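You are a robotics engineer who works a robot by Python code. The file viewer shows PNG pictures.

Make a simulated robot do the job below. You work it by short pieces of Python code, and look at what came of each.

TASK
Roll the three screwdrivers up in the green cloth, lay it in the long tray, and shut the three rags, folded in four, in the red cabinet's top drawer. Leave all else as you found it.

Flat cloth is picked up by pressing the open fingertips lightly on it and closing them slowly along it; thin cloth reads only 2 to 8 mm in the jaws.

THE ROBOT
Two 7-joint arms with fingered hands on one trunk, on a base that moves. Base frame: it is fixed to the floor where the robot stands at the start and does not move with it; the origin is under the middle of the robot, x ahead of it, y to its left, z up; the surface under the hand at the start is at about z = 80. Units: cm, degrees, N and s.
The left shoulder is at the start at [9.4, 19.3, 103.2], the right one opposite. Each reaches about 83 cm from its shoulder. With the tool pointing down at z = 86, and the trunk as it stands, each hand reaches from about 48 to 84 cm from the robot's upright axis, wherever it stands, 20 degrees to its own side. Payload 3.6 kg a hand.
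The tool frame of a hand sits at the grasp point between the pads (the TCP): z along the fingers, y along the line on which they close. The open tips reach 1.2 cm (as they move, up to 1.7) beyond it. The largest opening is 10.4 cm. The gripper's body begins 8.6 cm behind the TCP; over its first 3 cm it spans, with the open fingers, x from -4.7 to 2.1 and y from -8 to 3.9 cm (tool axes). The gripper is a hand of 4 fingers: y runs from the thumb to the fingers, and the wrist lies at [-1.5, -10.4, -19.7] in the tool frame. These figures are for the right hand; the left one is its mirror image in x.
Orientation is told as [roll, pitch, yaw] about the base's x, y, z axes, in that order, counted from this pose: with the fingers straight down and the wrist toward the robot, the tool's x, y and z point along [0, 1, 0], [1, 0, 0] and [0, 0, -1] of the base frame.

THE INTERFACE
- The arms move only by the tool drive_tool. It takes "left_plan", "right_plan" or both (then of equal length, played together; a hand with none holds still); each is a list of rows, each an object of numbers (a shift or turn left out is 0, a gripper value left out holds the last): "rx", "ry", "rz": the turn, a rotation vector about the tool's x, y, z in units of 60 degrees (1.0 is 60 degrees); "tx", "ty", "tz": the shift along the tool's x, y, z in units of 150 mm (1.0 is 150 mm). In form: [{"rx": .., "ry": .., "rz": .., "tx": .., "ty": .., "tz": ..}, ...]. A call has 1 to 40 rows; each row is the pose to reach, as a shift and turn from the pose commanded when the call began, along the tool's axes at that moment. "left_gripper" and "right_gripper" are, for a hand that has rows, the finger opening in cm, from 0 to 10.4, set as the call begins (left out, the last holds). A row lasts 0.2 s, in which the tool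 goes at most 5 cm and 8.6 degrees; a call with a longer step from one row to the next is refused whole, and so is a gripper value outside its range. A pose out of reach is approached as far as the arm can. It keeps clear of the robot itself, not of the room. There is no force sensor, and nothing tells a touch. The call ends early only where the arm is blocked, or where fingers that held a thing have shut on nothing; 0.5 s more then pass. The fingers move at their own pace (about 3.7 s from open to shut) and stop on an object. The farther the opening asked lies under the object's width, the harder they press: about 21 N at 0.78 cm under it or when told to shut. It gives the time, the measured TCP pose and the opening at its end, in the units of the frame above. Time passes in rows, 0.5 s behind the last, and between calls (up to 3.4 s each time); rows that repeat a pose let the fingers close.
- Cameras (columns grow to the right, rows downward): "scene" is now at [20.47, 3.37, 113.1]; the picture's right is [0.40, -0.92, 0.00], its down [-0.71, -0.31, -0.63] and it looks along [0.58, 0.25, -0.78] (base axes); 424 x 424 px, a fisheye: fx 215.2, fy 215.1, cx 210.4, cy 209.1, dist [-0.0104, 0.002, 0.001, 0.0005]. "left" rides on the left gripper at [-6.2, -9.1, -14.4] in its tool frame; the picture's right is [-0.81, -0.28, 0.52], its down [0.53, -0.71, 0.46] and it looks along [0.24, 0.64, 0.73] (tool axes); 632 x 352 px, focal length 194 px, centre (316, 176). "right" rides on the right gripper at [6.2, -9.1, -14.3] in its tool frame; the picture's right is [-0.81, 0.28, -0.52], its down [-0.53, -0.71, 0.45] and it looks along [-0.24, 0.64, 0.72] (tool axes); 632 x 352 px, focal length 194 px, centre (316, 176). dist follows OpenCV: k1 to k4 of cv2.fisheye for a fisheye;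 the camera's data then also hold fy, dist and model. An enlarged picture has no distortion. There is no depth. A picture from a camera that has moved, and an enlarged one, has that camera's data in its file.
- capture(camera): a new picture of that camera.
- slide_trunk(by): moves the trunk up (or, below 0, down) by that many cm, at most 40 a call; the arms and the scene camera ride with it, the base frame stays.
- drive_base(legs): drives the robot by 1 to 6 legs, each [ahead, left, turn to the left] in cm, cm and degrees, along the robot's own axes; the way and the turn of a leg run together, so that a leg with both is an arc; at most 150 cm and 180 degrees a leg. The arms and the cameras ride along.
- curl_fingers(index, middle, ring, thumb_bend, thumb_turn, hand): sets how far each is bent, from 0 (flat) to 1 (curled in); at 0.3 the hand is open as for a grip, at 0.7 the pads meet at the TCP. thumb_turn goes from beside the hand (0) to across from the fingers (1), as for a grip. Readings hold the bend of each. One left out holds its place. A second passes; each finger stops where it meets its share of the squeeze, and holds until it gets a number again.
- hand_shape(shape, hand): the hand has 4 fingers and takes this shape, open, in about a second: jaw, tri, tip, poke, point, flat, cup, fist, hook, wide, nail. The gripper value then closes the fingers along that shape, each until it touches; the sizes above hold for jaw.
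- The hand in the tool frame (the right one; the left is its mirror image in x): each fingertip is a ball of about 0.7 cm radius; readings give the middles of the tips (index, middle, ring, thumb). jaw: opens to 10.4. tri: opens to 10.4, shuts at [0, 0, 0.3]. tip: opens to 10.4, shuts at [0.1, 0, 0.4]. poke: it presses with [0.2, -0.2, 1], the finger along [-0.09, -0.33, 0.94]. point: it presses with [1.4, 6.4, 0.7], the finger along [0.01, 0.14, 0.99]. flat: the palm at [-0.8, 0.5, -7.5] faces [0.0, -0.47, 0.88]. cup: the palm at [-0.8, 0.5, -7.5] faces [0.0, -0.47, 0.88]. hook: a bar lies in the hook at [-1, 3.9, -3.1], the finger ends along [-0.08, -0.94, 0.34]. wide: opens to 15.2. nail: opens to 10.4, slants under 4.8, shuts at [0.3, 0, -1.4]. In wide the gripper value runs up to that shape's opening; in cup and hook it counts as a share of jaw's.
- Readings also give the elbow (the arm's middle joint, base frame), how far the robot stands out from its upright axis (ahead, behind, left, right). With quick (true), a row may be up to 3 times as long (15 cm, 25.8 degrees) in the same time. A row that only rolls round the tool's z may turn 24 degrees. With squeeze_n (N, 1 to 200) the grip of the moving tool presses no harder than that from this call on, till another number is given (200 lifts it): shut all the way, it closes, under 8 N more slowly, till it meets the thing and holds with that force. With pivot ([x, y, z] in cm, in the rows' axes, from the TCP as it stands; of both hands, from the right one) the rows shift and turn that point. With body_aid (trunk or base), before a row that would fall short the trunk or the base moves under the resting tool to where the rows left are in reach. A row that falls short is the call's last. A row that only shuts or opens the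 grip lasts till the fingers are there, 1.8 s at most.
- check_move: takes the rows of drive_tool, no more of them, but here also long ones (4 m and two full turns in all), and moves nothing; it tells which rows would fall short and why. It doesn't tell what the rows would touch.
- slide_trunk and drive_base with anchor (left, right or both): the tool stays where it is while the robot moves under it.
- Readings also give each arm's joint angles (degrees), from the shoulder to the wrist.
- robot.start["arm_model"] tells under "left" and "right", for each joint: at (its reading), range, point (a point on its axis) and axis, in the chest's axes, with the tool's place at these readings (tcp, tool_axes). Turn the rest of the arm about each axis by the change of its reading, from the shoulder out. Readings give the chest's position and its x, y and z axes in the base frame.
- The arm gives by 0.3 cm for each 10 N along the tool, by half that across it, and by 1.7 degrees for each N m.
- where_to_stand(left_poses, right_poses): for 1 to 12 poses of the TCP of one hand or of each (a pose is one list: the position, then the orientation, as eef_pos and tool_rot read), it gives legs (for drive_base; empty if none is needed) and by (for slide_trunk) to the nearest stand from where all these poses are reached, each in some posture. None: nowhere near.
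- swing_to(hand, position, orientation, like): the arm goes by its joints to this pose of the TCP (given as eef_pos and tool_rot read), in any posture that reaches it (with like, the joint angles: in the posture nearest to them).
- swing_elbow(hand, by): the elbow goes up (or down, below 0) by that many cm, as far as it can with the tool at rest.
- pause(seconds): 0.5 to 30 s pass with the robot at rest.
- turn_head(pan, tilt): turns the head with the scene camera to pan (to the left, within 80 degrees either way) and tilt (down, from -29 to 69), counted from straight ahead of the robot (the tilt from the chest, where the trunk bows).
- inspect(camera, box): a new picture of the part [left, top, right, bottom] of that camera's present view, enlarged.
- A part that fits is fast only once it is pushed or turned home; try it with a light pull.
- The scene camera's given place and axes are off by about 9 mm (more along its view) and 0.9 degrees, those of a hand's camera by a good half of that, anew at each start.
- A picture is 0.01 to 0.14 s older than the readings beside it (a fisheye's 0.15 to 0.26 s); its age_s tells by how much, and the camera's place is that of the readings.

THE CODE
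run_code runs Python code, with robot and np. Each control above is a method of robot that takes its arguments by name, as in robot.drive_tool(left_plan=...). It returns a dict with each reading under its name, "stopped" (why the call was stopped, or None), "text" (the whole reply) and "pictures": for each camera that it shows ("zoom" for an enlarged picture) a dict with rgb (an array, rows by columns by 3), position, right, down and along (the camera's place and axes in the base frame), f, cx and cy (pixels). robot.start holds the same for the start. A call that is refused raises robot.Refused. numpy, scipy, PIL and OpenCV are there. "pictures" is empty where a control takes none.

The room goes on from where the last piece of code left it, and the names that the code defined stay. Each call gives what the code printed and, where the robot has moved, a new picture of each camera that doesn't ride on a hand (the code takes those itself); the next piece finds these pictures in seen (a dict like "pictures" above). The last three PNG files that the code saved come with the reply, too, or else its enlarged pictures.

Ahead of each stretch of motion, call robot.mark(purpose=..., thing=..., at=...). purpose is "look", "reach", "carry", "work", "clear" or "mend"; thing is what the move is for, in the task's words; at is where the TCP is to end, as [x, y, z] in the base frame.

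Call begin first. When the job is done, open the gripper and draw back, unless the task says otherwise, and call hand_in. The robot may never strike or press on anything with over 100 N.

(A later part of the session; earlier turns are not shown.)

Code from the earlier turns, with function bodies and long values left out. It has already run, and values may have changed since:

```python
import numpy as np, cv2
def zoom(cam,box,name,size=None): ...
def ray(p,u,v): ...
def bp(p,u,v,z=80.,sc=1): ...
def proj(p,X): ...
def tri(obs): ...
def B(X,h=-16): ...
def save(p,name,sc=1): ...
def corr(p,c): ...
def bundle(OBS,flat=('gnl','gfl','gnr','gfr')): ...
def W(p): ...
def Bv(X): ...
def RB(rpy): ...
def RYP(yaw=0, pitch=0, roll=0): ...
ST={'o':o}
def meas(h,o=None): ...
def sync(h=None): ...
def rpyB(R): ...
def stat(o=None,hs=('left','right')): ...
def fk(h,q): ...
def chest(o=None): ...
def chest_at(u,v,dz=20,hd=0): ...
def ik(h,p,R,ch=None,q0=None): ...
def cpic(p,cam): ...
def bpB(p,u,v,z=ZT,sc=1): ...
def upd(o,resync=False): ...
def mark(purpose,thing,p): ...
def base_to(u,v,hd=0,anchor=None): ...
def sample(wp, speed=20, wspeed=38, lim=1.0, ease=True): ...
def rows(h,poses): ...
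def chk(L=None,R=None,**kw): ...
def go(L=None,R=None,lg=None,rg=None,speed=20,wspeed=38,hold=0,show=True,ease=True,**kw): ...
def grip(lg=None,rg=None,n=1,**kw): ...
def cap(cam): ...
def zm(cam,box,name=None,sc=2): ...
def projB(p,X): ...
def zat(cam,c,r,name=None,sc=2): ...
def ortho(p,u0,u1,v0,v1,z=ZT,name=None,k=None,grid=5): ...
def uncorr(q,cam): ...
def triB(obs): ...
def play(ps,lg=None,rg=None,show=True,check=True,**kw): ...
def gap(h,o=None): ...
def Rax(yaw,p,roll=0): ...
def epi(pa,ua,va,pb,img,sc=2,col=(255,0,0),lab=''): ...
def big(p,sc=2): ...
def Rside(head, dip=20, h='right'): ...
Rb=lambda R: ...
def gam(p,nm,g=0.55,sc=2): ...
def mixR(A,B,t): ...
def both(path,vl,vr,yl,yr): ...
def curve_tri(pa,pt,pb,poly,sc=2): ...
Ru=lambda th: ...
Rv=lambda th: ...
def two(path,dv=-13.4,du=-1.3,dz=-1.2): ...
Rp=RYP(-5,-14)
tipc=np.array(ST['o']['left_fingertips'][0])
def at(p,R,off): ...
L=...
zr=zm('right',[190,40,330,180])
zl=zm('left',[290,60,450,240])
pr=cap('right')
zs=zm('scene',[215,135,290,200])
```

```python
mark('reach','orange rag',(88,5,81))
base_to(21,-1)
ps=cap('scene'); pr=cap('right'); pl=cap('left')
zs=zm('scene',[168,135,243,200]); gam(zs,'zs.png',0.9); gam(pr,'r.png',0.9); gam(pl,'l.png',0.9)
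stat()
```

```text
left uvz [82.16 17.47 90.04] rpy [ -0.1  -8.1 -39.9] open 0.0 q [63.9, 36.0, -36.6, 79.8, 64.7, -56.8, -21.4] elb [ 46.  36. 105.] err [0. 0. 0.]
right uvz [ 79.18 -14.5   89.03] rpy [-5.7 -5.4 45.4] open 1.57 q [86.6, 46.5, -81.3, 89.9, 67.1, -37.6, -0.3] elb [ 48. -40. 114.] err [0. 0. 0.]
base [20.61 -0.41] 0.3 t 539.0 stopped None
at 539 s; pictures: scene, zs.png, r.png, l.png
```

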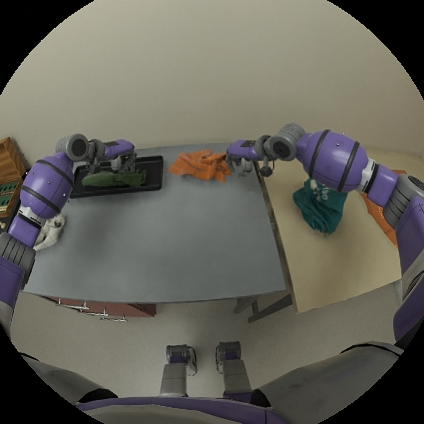

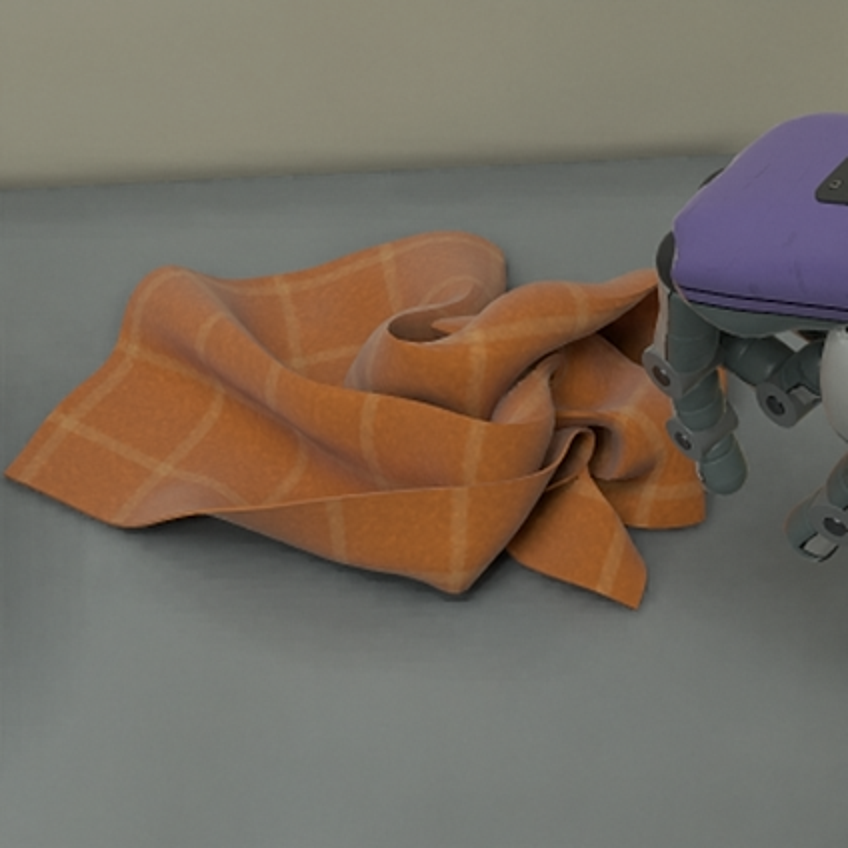

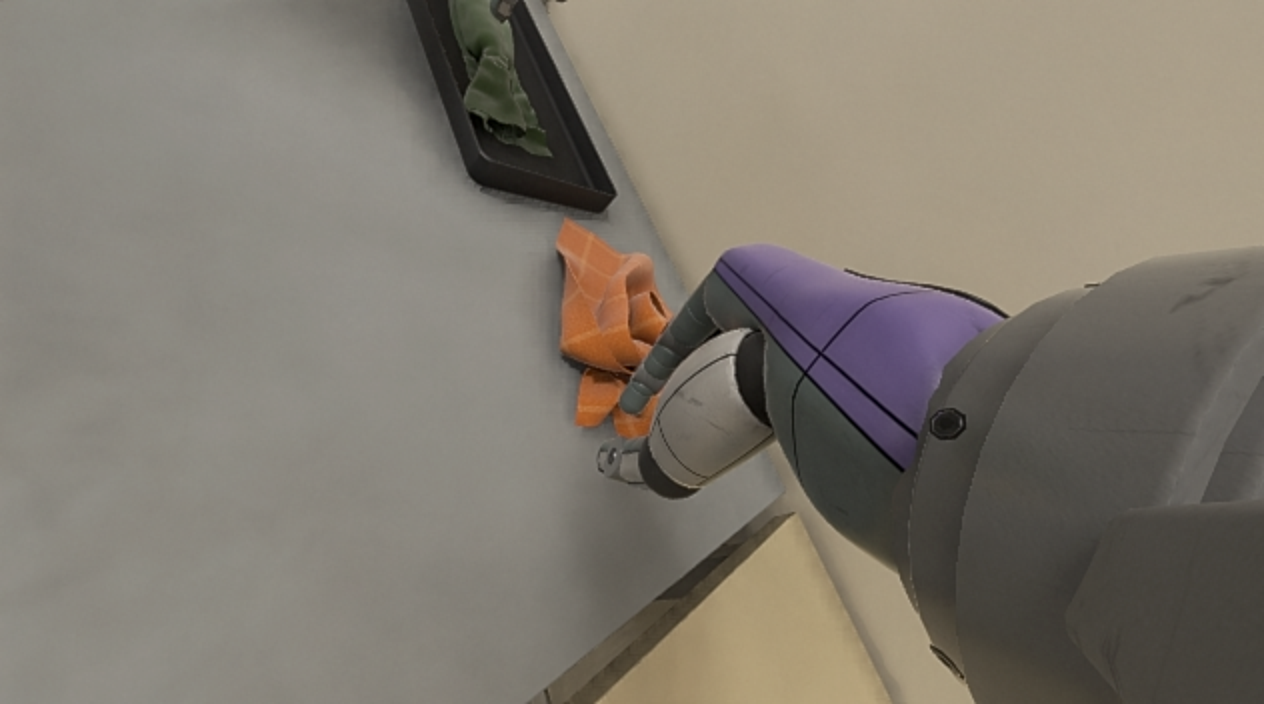

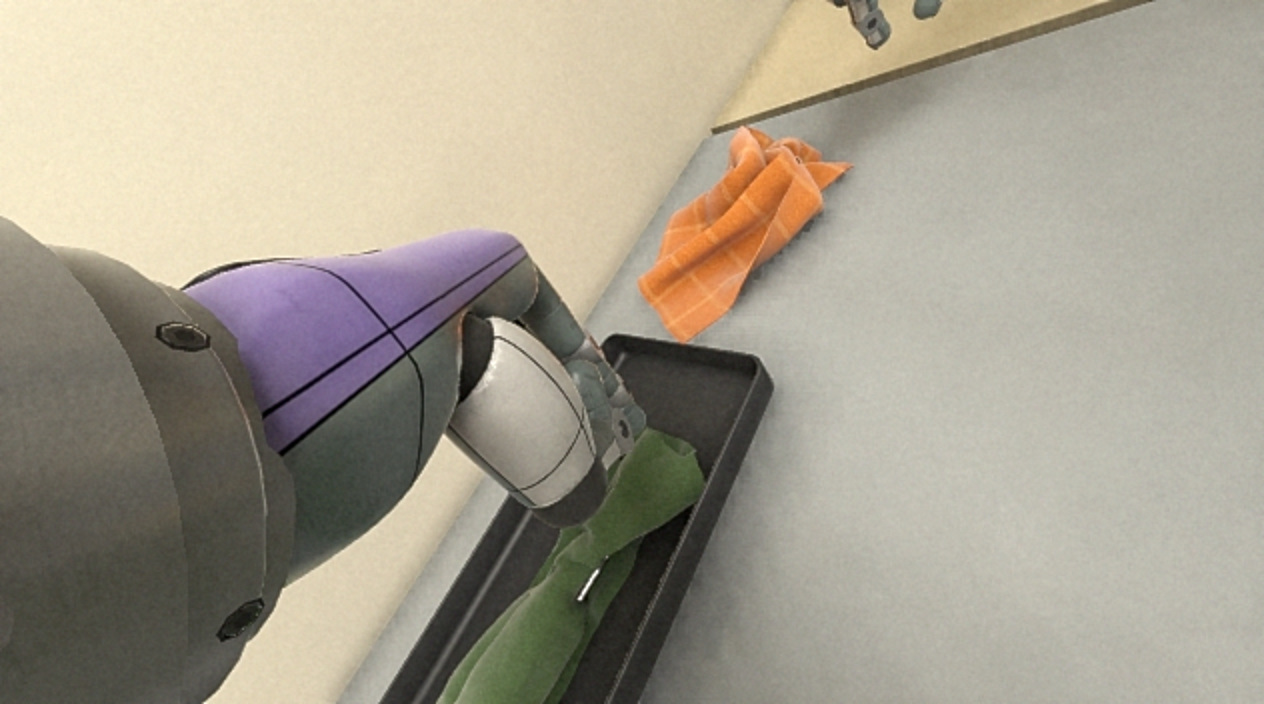

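```python
print(triB([(zs,5,473,2),(pl,681,341,2),(pr,567,219,2)]))
print(triB([(zs,120,526,2),(pl,735,300,2),(pr,556,243,2)]))
print(triB([(zs,638,608,2),(pl,853,166,2),(pr,576,425,2)]))
z2=zm('left',[305,100,405,185]); ortho(z2,82,100,-4,12,80.5,'o.png',grid=1)
z3=zm('scene',[163,145,203,185]); ortho(z3,82,100,-4,12,80.5,'o2.png',grid=1)
```

```text
(array([89.88,  7.97, 80.43]), [0.33, 0.31, 0.25])
(array([86.5 ,  3.99, 81.18]), [0.45, 0.27, 0.3])
(array([ 82.88, -11.9 ,  80.17]), [0.17, 0.19, 0.2])
at 539 s; pictures: o.png, o2.png
```

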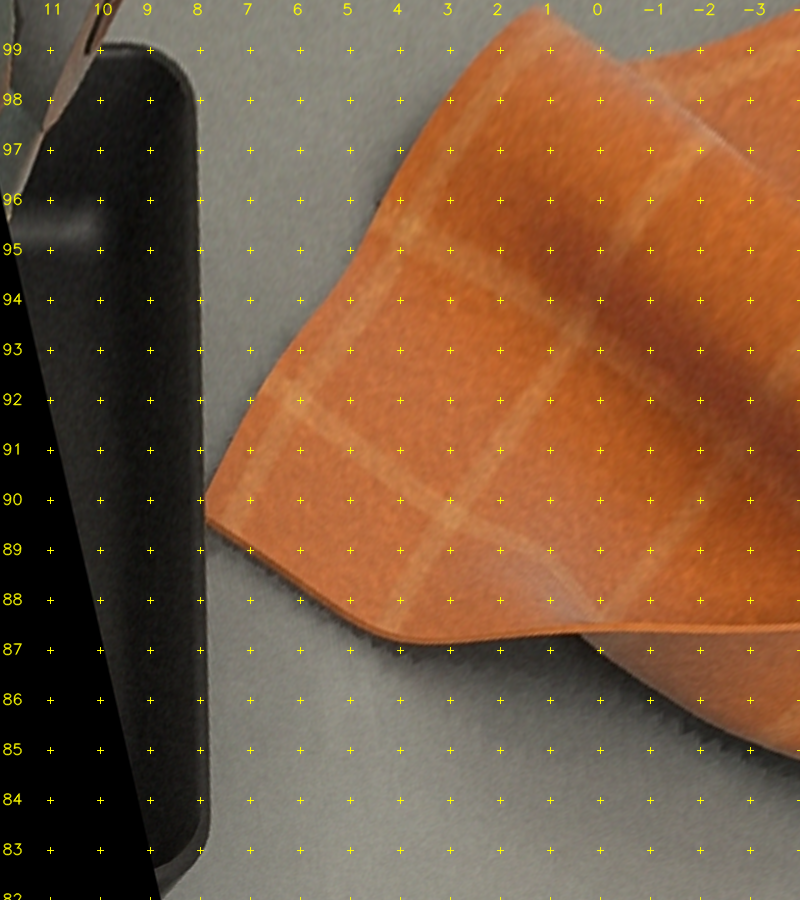

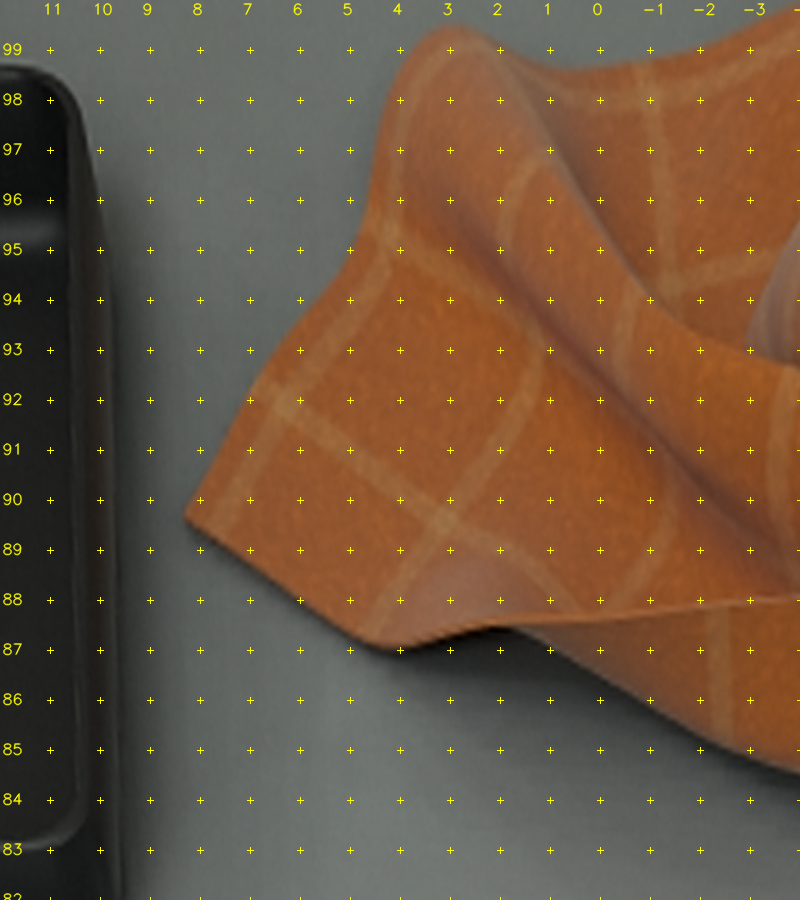

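```python
upd(robot.hand_shape(shape='tri',hand='left'))
Ra=RYP(12)
L=[((87,10,87.5),RYP(-8,-4)),((90.3,5.1,83.5),Ra)]
chk(L=L+[((90.3,5.1,80.9),Ra)])
mark('reach','orange rag',(90.3,5.1,80.9))
go(L=L,lg=2.6,speed=7,hold=3,show=False); print(ST['o']['left_opening'])
go(L=[((90.3,5.1,80.9),Ra)],speed=5)
grip(lg=0,squeeze_n=15); print(gap('left'))
mark('work','orange rag',(74,6,118))
go(L=[((89.5,4.5,86),Ra)],speed=8); print(gap('left'))
gam(zm('left',[270,120,450,290]),'zl.png',0.9)
```

```text
9 rows: every row is in reach
left fingertips at the last pose, as now bent (base frame): [[93.7, -21.2, 80.5], [94.0, -19.5, 80.5], [87.7, -17.5, 86.4], [82.3, -19.6, 80.7]]
2.44
left uvz [90.39  4.99 81.28] rpy [-0.1 -0.3 11.9] open 2.49 q [80.6, -4.2, -49.3, 27.1, 11.7, -50.8, 48.9] elb [ 54.  14. 109.] err [ 0.09 -0.11  0.38]
base [20.61 -0.45] 0.3 t 544.7 stopped None
left uvz [90.35  4.94 81.24] rpy [-0.  -0.1 11.9] open 0.0 q [80.6, -4.3, -49.3, 27.0, 11.9, -50.9, 48.7] elb [ 54.  14. 109.] err [ 0.05 -0.16  0.34]
base [20.61 -0.45] 0.3 t 546.9 stopped None
[ 0.15 -0.09]
left uvz [89.48  4.47 86.01] rpy [ 0.  0. 12.] open 0.0 q [80.9, 3.4, -56.4, 46.6, 18.1, -64.0, 53.3] elb [ 54.  18. 109.] err [-0.02 -0.03  0.01]
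base [20.61 -0.45] 0.3 t 548.5 stopped None
[0.76 0.35]
at 549 s; pictures: scene, zl.png
```

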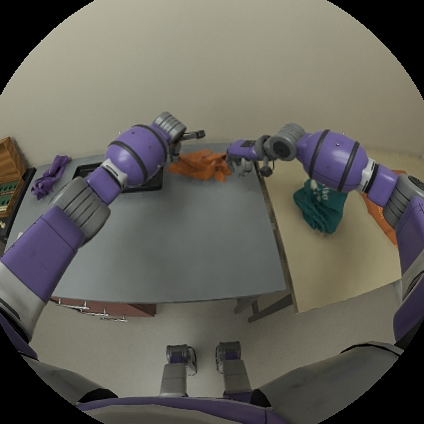

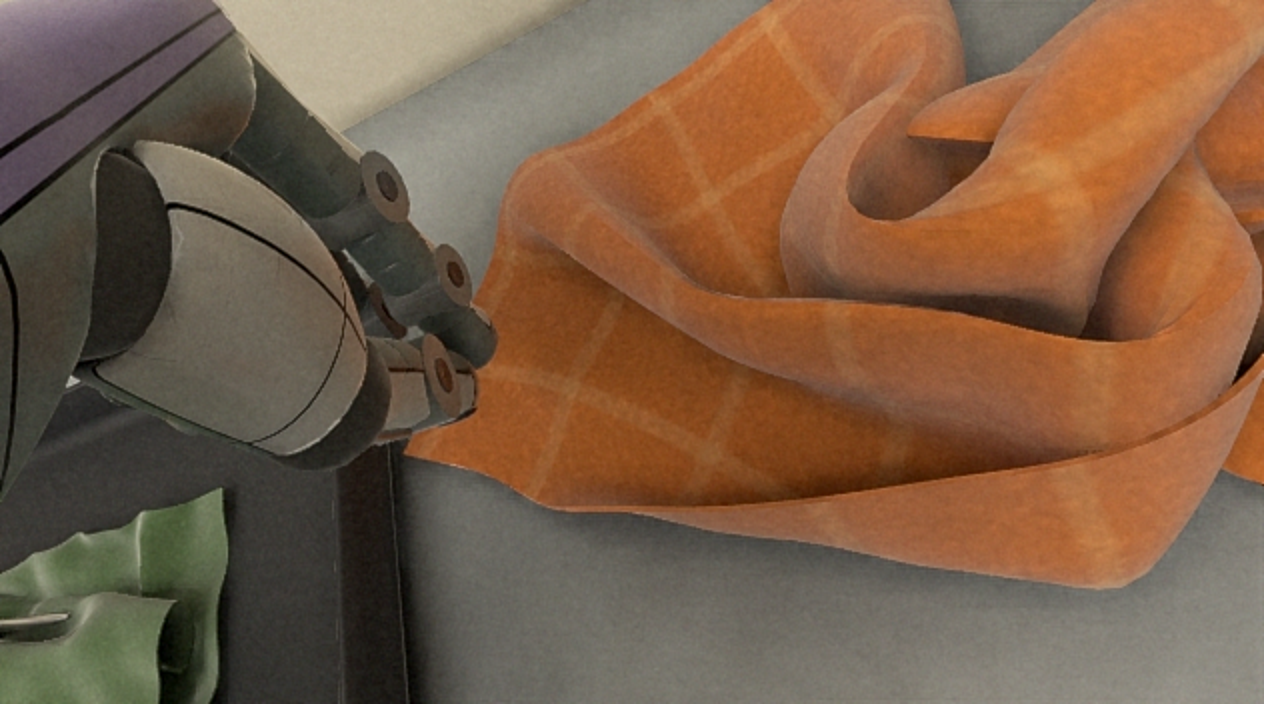

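```python
pl=cap('left'); gam(pl,'l.png',0.7); z1=zm('left',[170,230,320,340]); gam(z1,'zl.png',0.55)
zr=zm('right',[215,0,300,100]); gam(zr,'zr.png',0.55); print(np.round(Bv(pl['position']),1))
```

```text
[ 81.7  -3.6 100. ]
at 549 s; pictures: l.png, zl.png, zr.png
```

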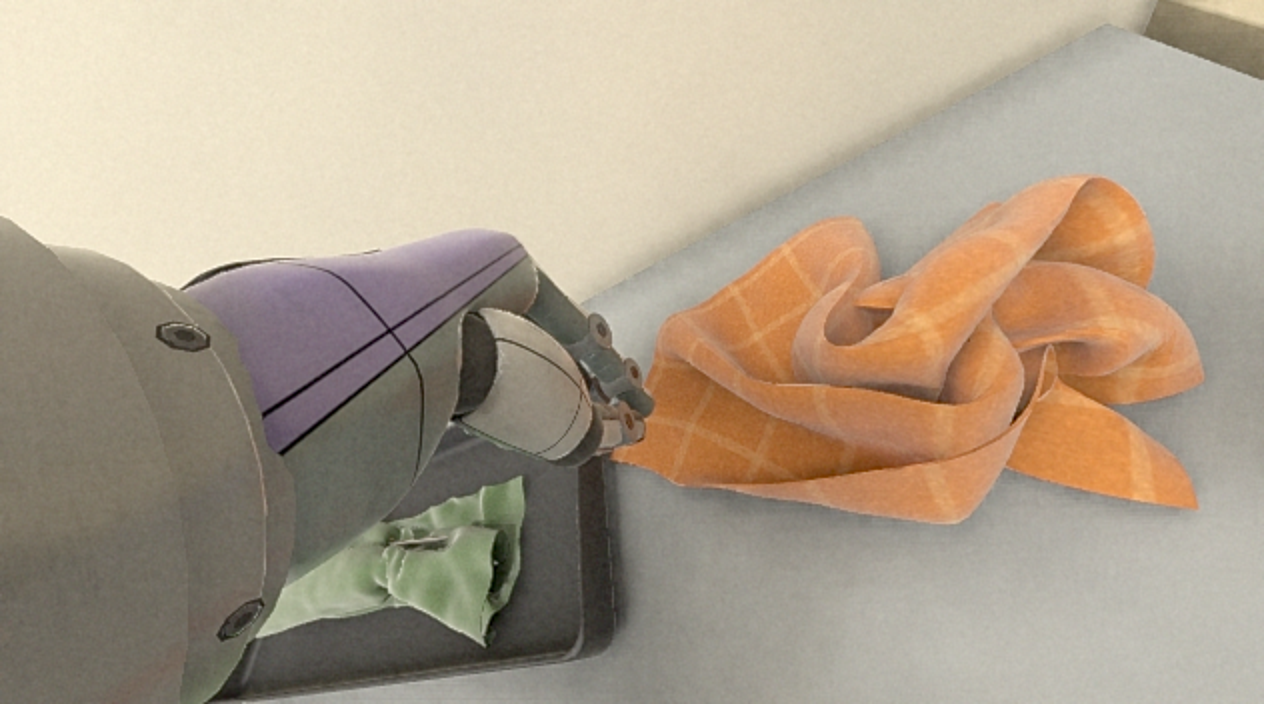

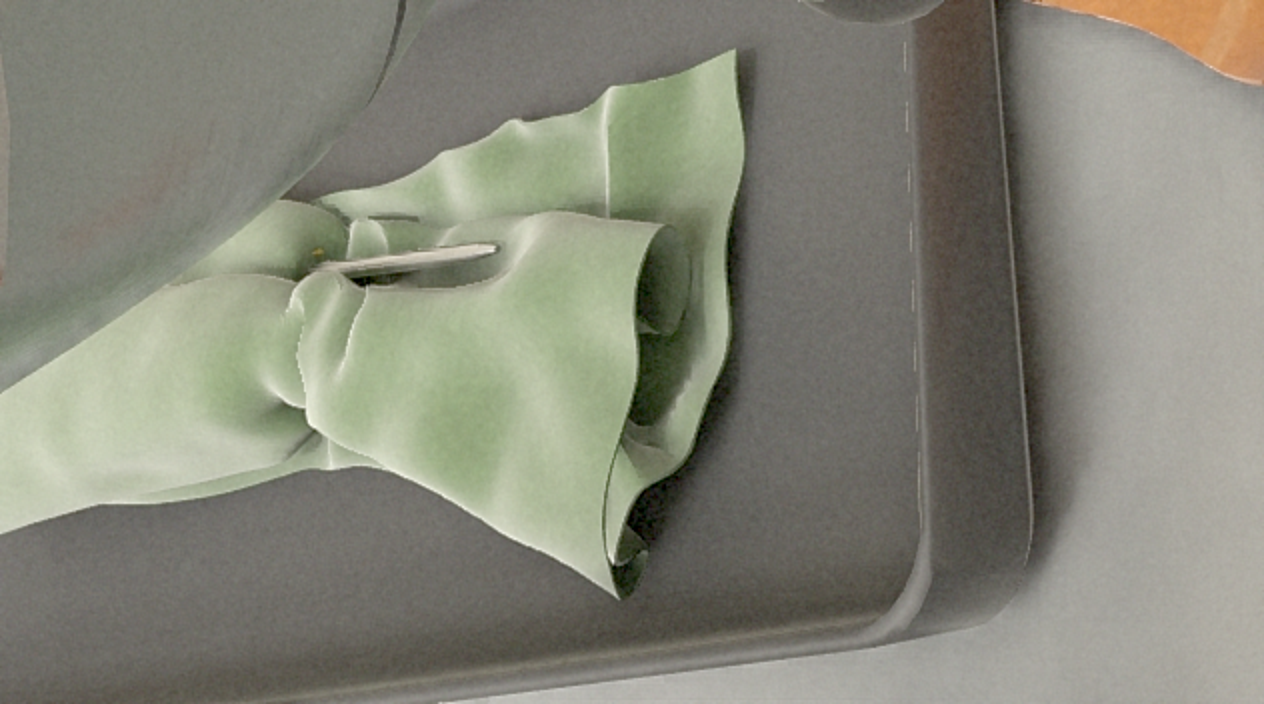

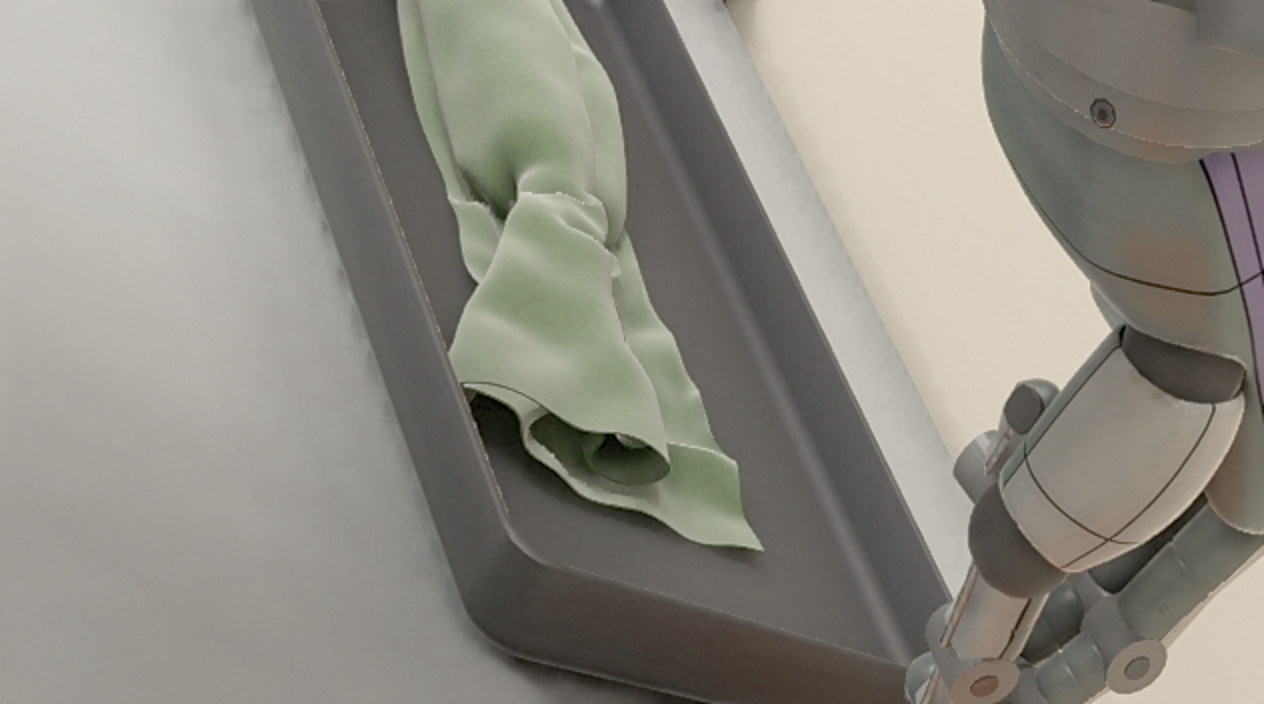

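```python
stat()
s=cap('scene'); save(s,'s.png',2)
l=cap('left'); save(l,'l.png',2)
print(s['position'])
```

```text
left uvz [89.48  4.47 86.01] rpy [ 0.  0. 12.] open 0.0 q [80.9, 3.4, -56.4, 46.6, 18.1, -64.0, 53.3] elb [ 54.  18. 109.] err [-0.02 -0.03  0.01]
right uvz [ 79.19 -14.59  89.03] rpy [-5.7 -5.4 45.4] open 1.57 q [86.5, 46.5, -81.3, 89.9, 67.1, -37.6, -0.3] elb [ 48. -40. 114.] err [ 0.01 -0.09  0.  ]
base [20.61 -0.45] 0.3 t 548.5 stopped None
[ 32.84 -12.03 135.  ]
at 549 s; pictures: s.png, l.png
```

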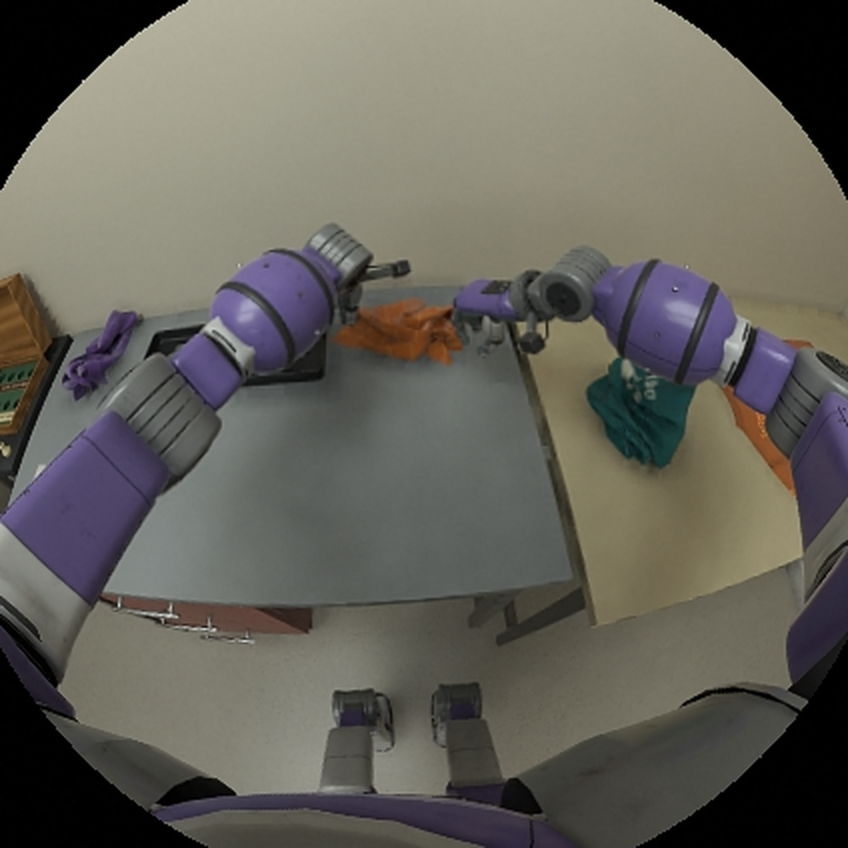

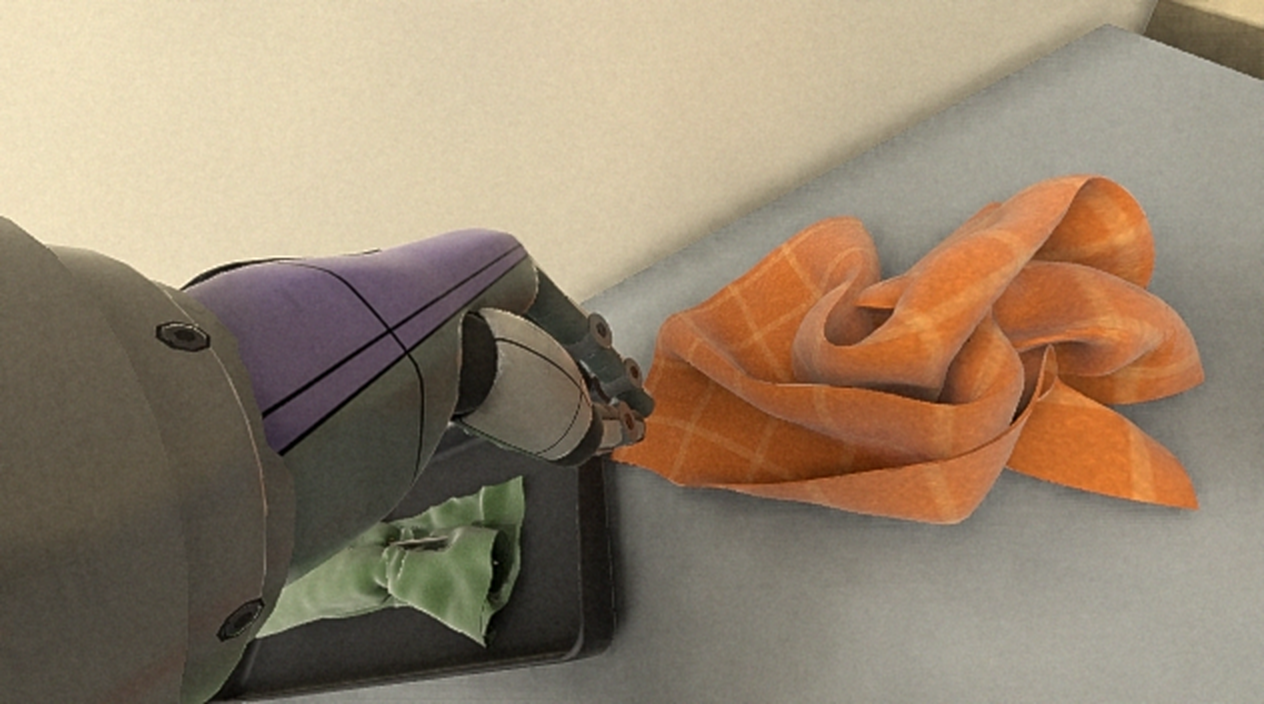

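```python
z=zm('left',[115,215,285,335],'z1.png')
z=zm('left',[175,235,270,325],'z2.png')
import time
import inspect as _i
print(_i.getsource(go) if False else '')
```

```text
at 549 s; pictures: z1.png, z2.png
```

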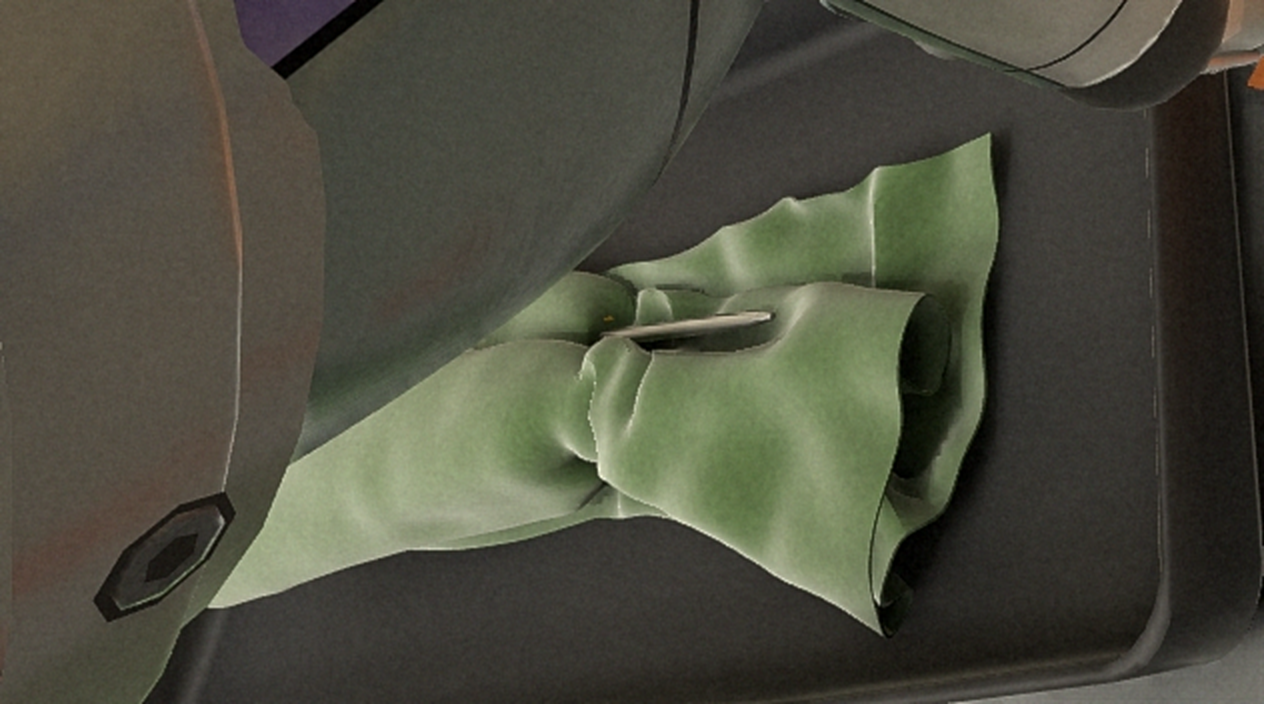

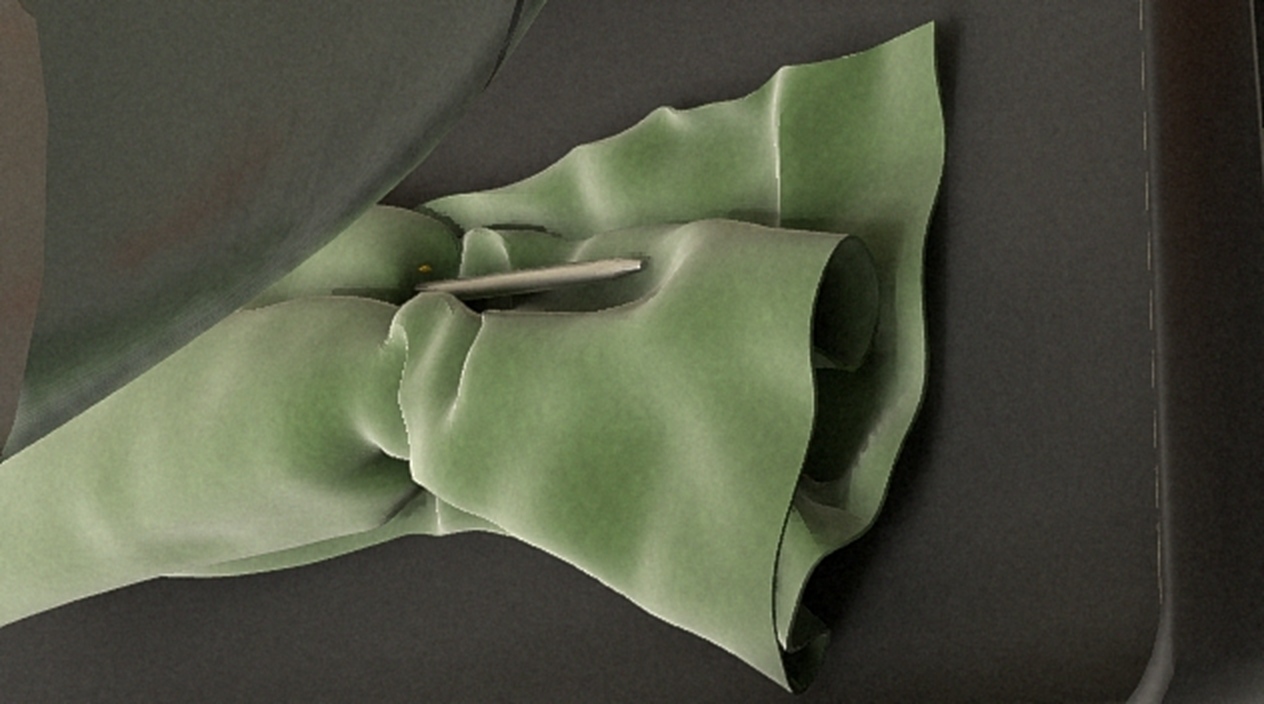

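```python
import os,glob
fs=sorted(glob.glob('*.png'),key=os.path.getmtime)
print(os.getcwd()); print([(f,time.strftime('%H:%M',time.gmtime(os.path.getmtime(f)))) for f in fs])
G=globals()
pics=[k for k,v in list(G.items()) if isinstance(v,dict) and 'rgb' in v]
print([(k,np.round(Bv(np.array(G[k]['position'])),0).tolist()) for k in pics])
print([k for k,v in list(G.items()) if isinstance(v,list) and len(v)>2 and not k.startswith('_')])
print(list(ST.keys()))
```

```text
/workdir/runs/start0
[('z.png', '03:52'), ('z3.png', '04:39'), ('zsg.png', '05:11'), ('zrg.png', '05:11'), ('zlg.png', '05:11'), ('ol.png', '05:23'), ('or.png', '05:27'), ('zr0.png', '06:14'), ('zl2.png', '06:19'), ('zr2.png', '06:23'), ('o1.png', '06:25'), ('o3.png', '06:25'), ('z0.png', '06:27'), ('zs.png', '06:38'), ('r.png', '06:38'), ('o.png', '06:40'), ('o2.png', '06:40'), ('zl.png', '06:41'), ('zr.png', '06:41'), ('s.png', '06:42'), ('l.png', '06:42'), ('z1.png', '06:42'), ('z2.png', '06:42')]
[('s', [35.0, -3.0, 135.0]), ('l', [82.0, -4.0, 100.0]), ('z', [82.0, -4.0, 100.0]), ('z1', [82.0, -4.0, 100.0]), ('z2', [70.0, 20.0, 103.0]), ('z3', [35.0, -2.0, 135.0]), ('R0', [46.0, 15.0, 103.0]), ('L0', [13.0, 35.0, 87.0]), ('S0', [19.0, 9.0, 113.0]), ('S1', [21.0, 0.0, 115.0]), ('z4', [21.0, 0.0, 115.0]), ('z5', [21.0, 0.0, 115.0]), ('z6', [21.0, 0.0, 115.0]), ('S2', [16.0, -1.0, 135.0]), ('z7', [16.0, -1.0, 135.0]), ('R1', [47.0, 15.0, 123.0]), ('L1', [13.0, 35.0, 107.0]), ('p', [50.0, -2.0, 120.0]), ('q7', [14.0, -2.0, 137.0]), ('q1', [46.0, 15.0, 124.0]), ('za', [16.0, -1.0, 135.0]), ('zb', [13.0, 35.0, 107.0]), ('z8', [40.0, 6.0, 135.0]), ('z9', [40.0, 6.0, 135.0]), ('z10', [40.0, 6.0, 135.0]), ('R2', [75.0, 9.0, 124.0]), ('L2', [49.0, 38.0, 106.0]), ('raw9', [41.0, 7.0, 133.0]), ('raw8', [41.0, 7.0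, 133.0]), ('R3', [75.0, -28.0, 99.0]), ('R4', [49.0, 28.0, 101.0]), ('zs', [35.0, -2.0, 135.0]), ('R5', [50.0, -5.0, 98.0]), ('zr', [66.0, -17.0, 102.0]), ('Rr_', [48.0, -7.0, 97.0]), ('Ll_', [47.0, 11.0, 121.0]), ('zt', [32.0, 19.0, 135.0]), ('pr', [66.0, -17.0, 102.0]), ('zl', [70.0, 39.0, 103.0]), ('ps', [35.0, -2.0, 135.0]), ('pl', [82.0, -4.0, 100.0])]
['E', 'OBS', 'Lw', 'Rw', 'out', 'path', 'edge', 'crease', 'fold', 'far', 'sil', 'low', 'fs', 'pics']
['o', 'bad']
at 549 s; pictures: none, as the robot has not moved
```

View /workdir/runs/start0/zr0.png

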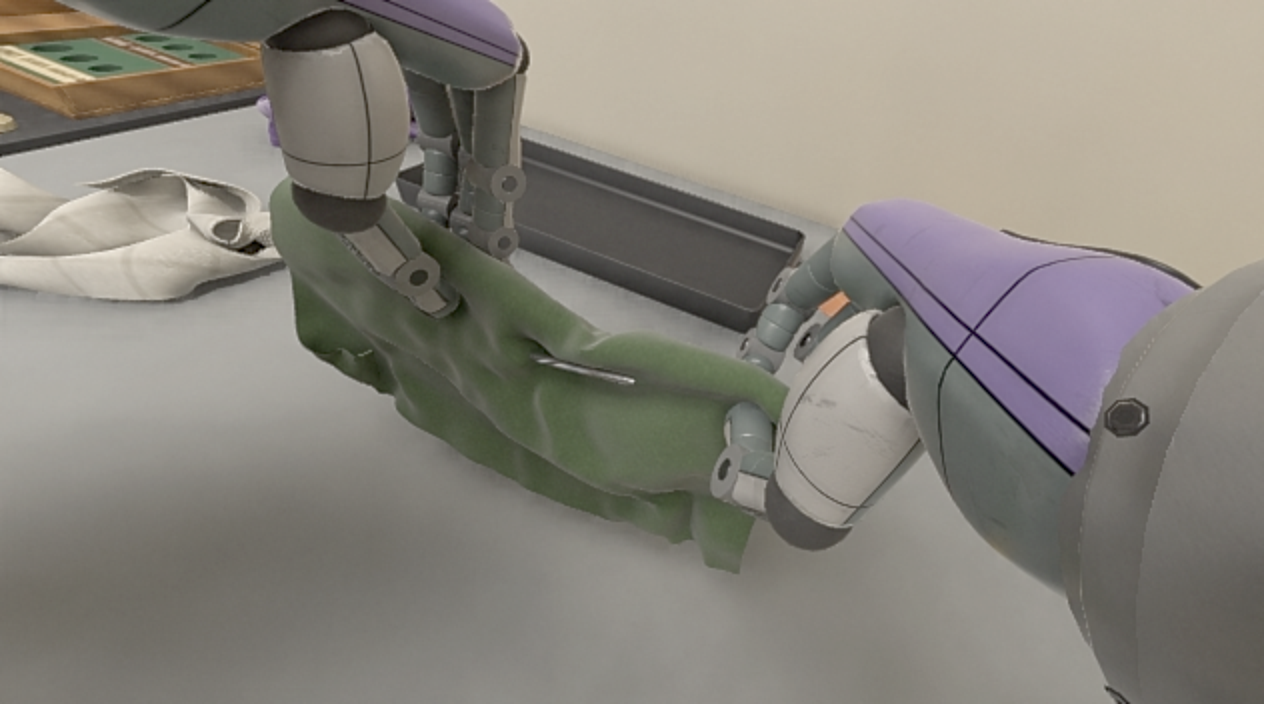

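View /workdir/runs/start0/ol.png

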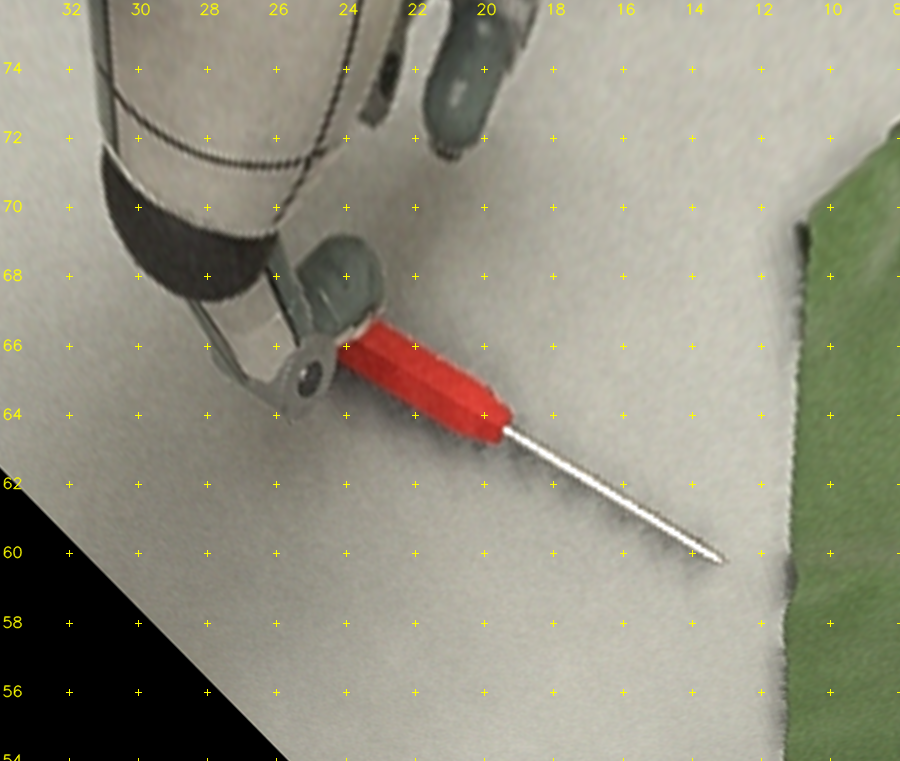

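View /workdir/runs/start0/zrg.png

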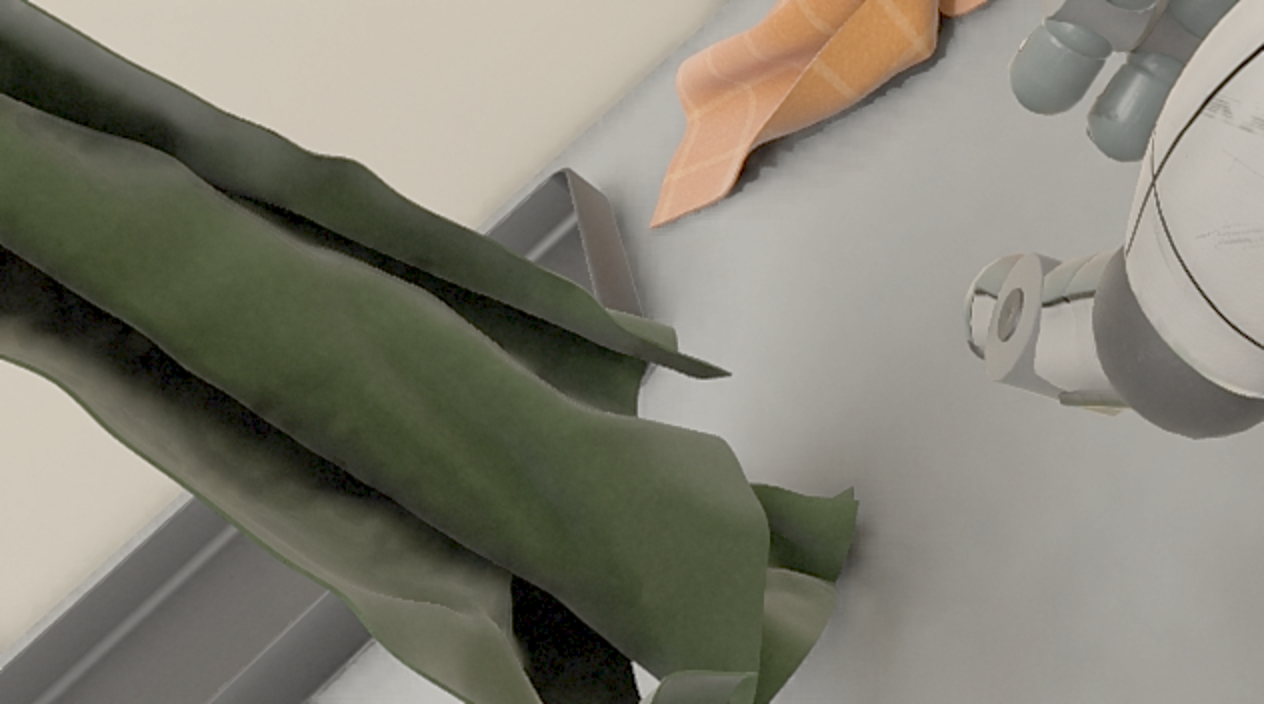

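```python
print(os.listdir('.'))
for k in ['Lw','Rw','path']:
    try:
        print(k,[ (np.round(np.array(a[0],float),1).tolist() if isinstance(a,tuple) else np.round(a,1).tolist()) for a in G[k]][:14])
    except Exception as e: print(k,e)
```

```text
['o3.png', 'zrg.png', 'now.json', 'or.png', '.link', 'r.png', 'zlg.png', 'zr2.png', 'ol.png', '.new', '.mark', 's.png', 'zl2.png', 'z0.png', '.shown', 'z3.png', 'z1.png', 'o1.png', 'l.png', 'z.png', 'printed.txt', 'zr.png', 'zsg.png', 'o2.png', 'pics', 'z2.png', 'zl.png', 'zr0.png', 'o.png', 'zs.png']
Lw [[66.0, 6.8, 112.3], [68.0, 7.6, 112.0], [70.0, 8.6, 111.5]]
Rw [[68.0, -5.0, 95.0], [69.0, -11.0, 104.0], [70.0, -12.6, 111.5]]
path [77.0, 76.5, 73.0, 62.0, 51.0, 48.0]
at 549 s; pictures: none, as the robot has not moved
```

```python
fs=sorted(glob.glob('pics/*.png'),key=os.path.getmtime)
print(len(fs))
print([(os.path.basename(f),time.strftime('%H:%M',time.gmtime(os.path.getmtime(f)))) for f in fs[-150:]])
```

```text
511
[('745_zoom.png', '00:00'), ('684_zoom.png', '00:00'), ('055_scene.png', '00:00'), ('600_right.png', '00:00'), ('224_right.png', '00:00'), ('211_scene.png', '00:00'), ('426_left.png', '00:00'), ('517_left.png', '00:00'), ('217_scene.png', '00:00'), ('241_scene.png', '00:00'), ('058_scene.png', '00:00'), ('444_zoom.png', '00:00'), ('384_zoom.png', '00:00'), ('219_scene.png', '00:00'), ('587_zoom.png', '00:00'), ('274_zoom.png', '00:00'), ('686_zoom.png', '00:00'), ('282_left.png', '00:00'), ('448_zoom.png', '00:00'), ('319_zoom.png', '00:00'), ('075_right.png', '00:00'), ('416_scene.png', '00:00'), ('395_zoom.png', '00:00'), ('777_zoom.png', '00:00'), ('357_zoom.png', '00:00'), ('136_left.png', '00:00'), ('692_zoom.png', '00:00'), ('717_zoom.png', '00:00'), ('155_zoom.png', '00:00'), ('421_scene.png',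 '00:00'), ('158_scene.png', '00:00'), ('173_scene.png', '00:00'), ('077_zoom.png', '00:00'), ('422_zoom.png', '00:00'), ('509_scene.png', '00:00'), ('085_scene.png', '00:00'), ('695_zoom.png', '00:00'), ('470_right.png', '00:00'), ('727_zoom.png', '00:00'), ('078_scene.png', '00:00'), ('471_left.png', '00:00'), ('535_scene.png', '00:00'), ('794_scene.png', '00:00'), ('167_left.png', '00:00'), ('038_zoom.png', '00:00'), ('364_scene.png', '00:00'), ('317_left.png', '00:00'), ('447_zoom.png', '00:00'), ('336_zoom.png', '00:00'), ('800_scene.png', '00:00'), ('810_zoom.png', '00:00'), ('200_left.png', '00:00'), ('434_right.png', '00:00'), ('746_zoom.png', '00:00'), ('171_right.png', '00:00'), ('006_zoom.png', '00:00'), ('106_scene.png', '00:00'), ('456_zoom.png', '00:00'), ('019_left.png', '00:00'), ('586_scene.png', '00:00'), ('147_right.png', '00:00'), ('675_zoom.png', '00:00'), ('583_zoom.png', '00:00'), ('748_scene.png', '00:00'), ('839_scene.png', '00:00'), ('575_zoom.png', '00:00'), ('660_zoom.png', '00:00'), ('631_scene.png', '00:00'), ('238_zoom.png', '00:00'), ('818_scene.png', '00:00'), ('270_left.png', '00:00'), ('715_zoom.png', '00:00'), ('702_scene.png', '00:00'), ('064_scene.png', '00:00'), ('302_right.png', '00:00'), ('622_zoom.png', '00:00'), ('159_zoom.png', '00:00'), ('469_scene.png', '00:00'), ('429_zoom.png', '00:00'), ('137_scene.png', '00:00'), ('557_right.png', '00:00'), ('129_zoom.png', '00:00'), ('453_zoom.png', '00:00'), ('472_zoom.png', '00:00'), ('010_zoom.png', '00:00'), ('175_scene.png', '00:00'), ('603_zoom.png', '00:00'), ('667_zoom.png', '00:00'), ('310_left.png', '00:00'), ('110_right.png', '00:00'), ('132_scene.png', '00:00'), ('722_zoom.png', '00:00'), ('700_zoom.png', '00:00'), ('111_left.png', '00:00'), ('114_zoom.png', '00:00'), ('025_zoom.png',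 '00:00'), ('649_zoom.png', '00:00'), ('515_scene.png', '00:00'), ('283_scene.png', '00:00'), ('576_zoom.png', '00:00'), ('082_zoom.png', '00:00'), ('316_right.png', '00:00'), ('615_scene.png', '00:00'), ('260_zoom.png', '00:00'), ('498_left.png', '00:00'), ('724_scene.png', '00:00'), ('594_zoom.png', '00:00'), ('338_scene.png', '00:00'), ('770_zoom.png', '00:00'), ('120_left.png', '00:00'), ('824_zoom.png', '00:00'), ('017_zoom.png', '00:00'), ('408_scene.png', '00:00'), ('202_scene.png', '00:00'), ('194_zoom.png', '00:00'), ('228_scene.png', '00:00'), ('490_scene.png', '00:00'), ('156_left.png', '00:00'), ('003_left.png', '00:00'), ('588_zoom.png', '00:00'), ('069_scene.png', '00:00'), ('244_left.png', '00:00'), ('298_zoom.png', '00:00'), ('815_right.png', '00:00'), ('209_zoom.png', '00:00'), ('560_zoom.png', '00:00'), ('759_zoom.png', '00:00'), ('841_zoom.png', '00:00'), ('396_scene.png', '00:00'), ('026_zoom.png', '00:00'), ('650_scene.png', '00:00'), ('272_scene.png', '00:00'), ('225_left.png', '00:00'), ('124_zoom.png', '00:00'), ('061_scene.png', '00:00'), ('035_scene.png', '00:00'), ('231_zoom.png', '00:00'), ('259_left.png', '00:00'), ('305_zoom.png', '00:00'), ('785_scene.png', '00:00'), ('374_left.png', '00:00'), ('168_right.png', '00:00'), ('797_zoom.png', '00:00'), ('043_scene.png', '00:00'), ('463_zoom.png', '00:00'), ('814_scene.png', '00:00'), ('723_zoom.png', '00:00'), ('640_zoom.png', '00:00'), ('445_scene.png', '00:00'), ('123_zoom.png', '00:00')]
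at 549 s; pictures: none, as the robot has not moved
```

```python
from PIL import Image, ImageDraw
fs=sorted(glob.glob('pics/*.png'))
def sheet(files,name,cols=4,w=474,h=264):
    rows=(len(files)+cols-1)//cols
    im=Image.new('RGB',(cols*w,rows*h))
    d=ImageDraw.Draw(im)
    for i,f in enumerate(files):
        a=Image.open(f).convert('RGB'); a.thumbnail((w,h))
        im.paste(a,((i%cols)*w,(i//cols)*h)); d.text(((i%cols)*w+3,(i//cols)*h+3),os.path.basename(f),fill=(255,255,0))
    im.save(name)
sel=[f for f in fs if 'scene' not in f and 640<=int(os.path.basename(f)[:3])<=780]
print(len(sel))
sheet(sel[:24],'c1.png'); sheet(sel[24:48],'c2.png'); sheet(sel[48:72],'c3.png')
```

```text
71
at 549 s; pictures: c1.png, c2.png, c3.png
```

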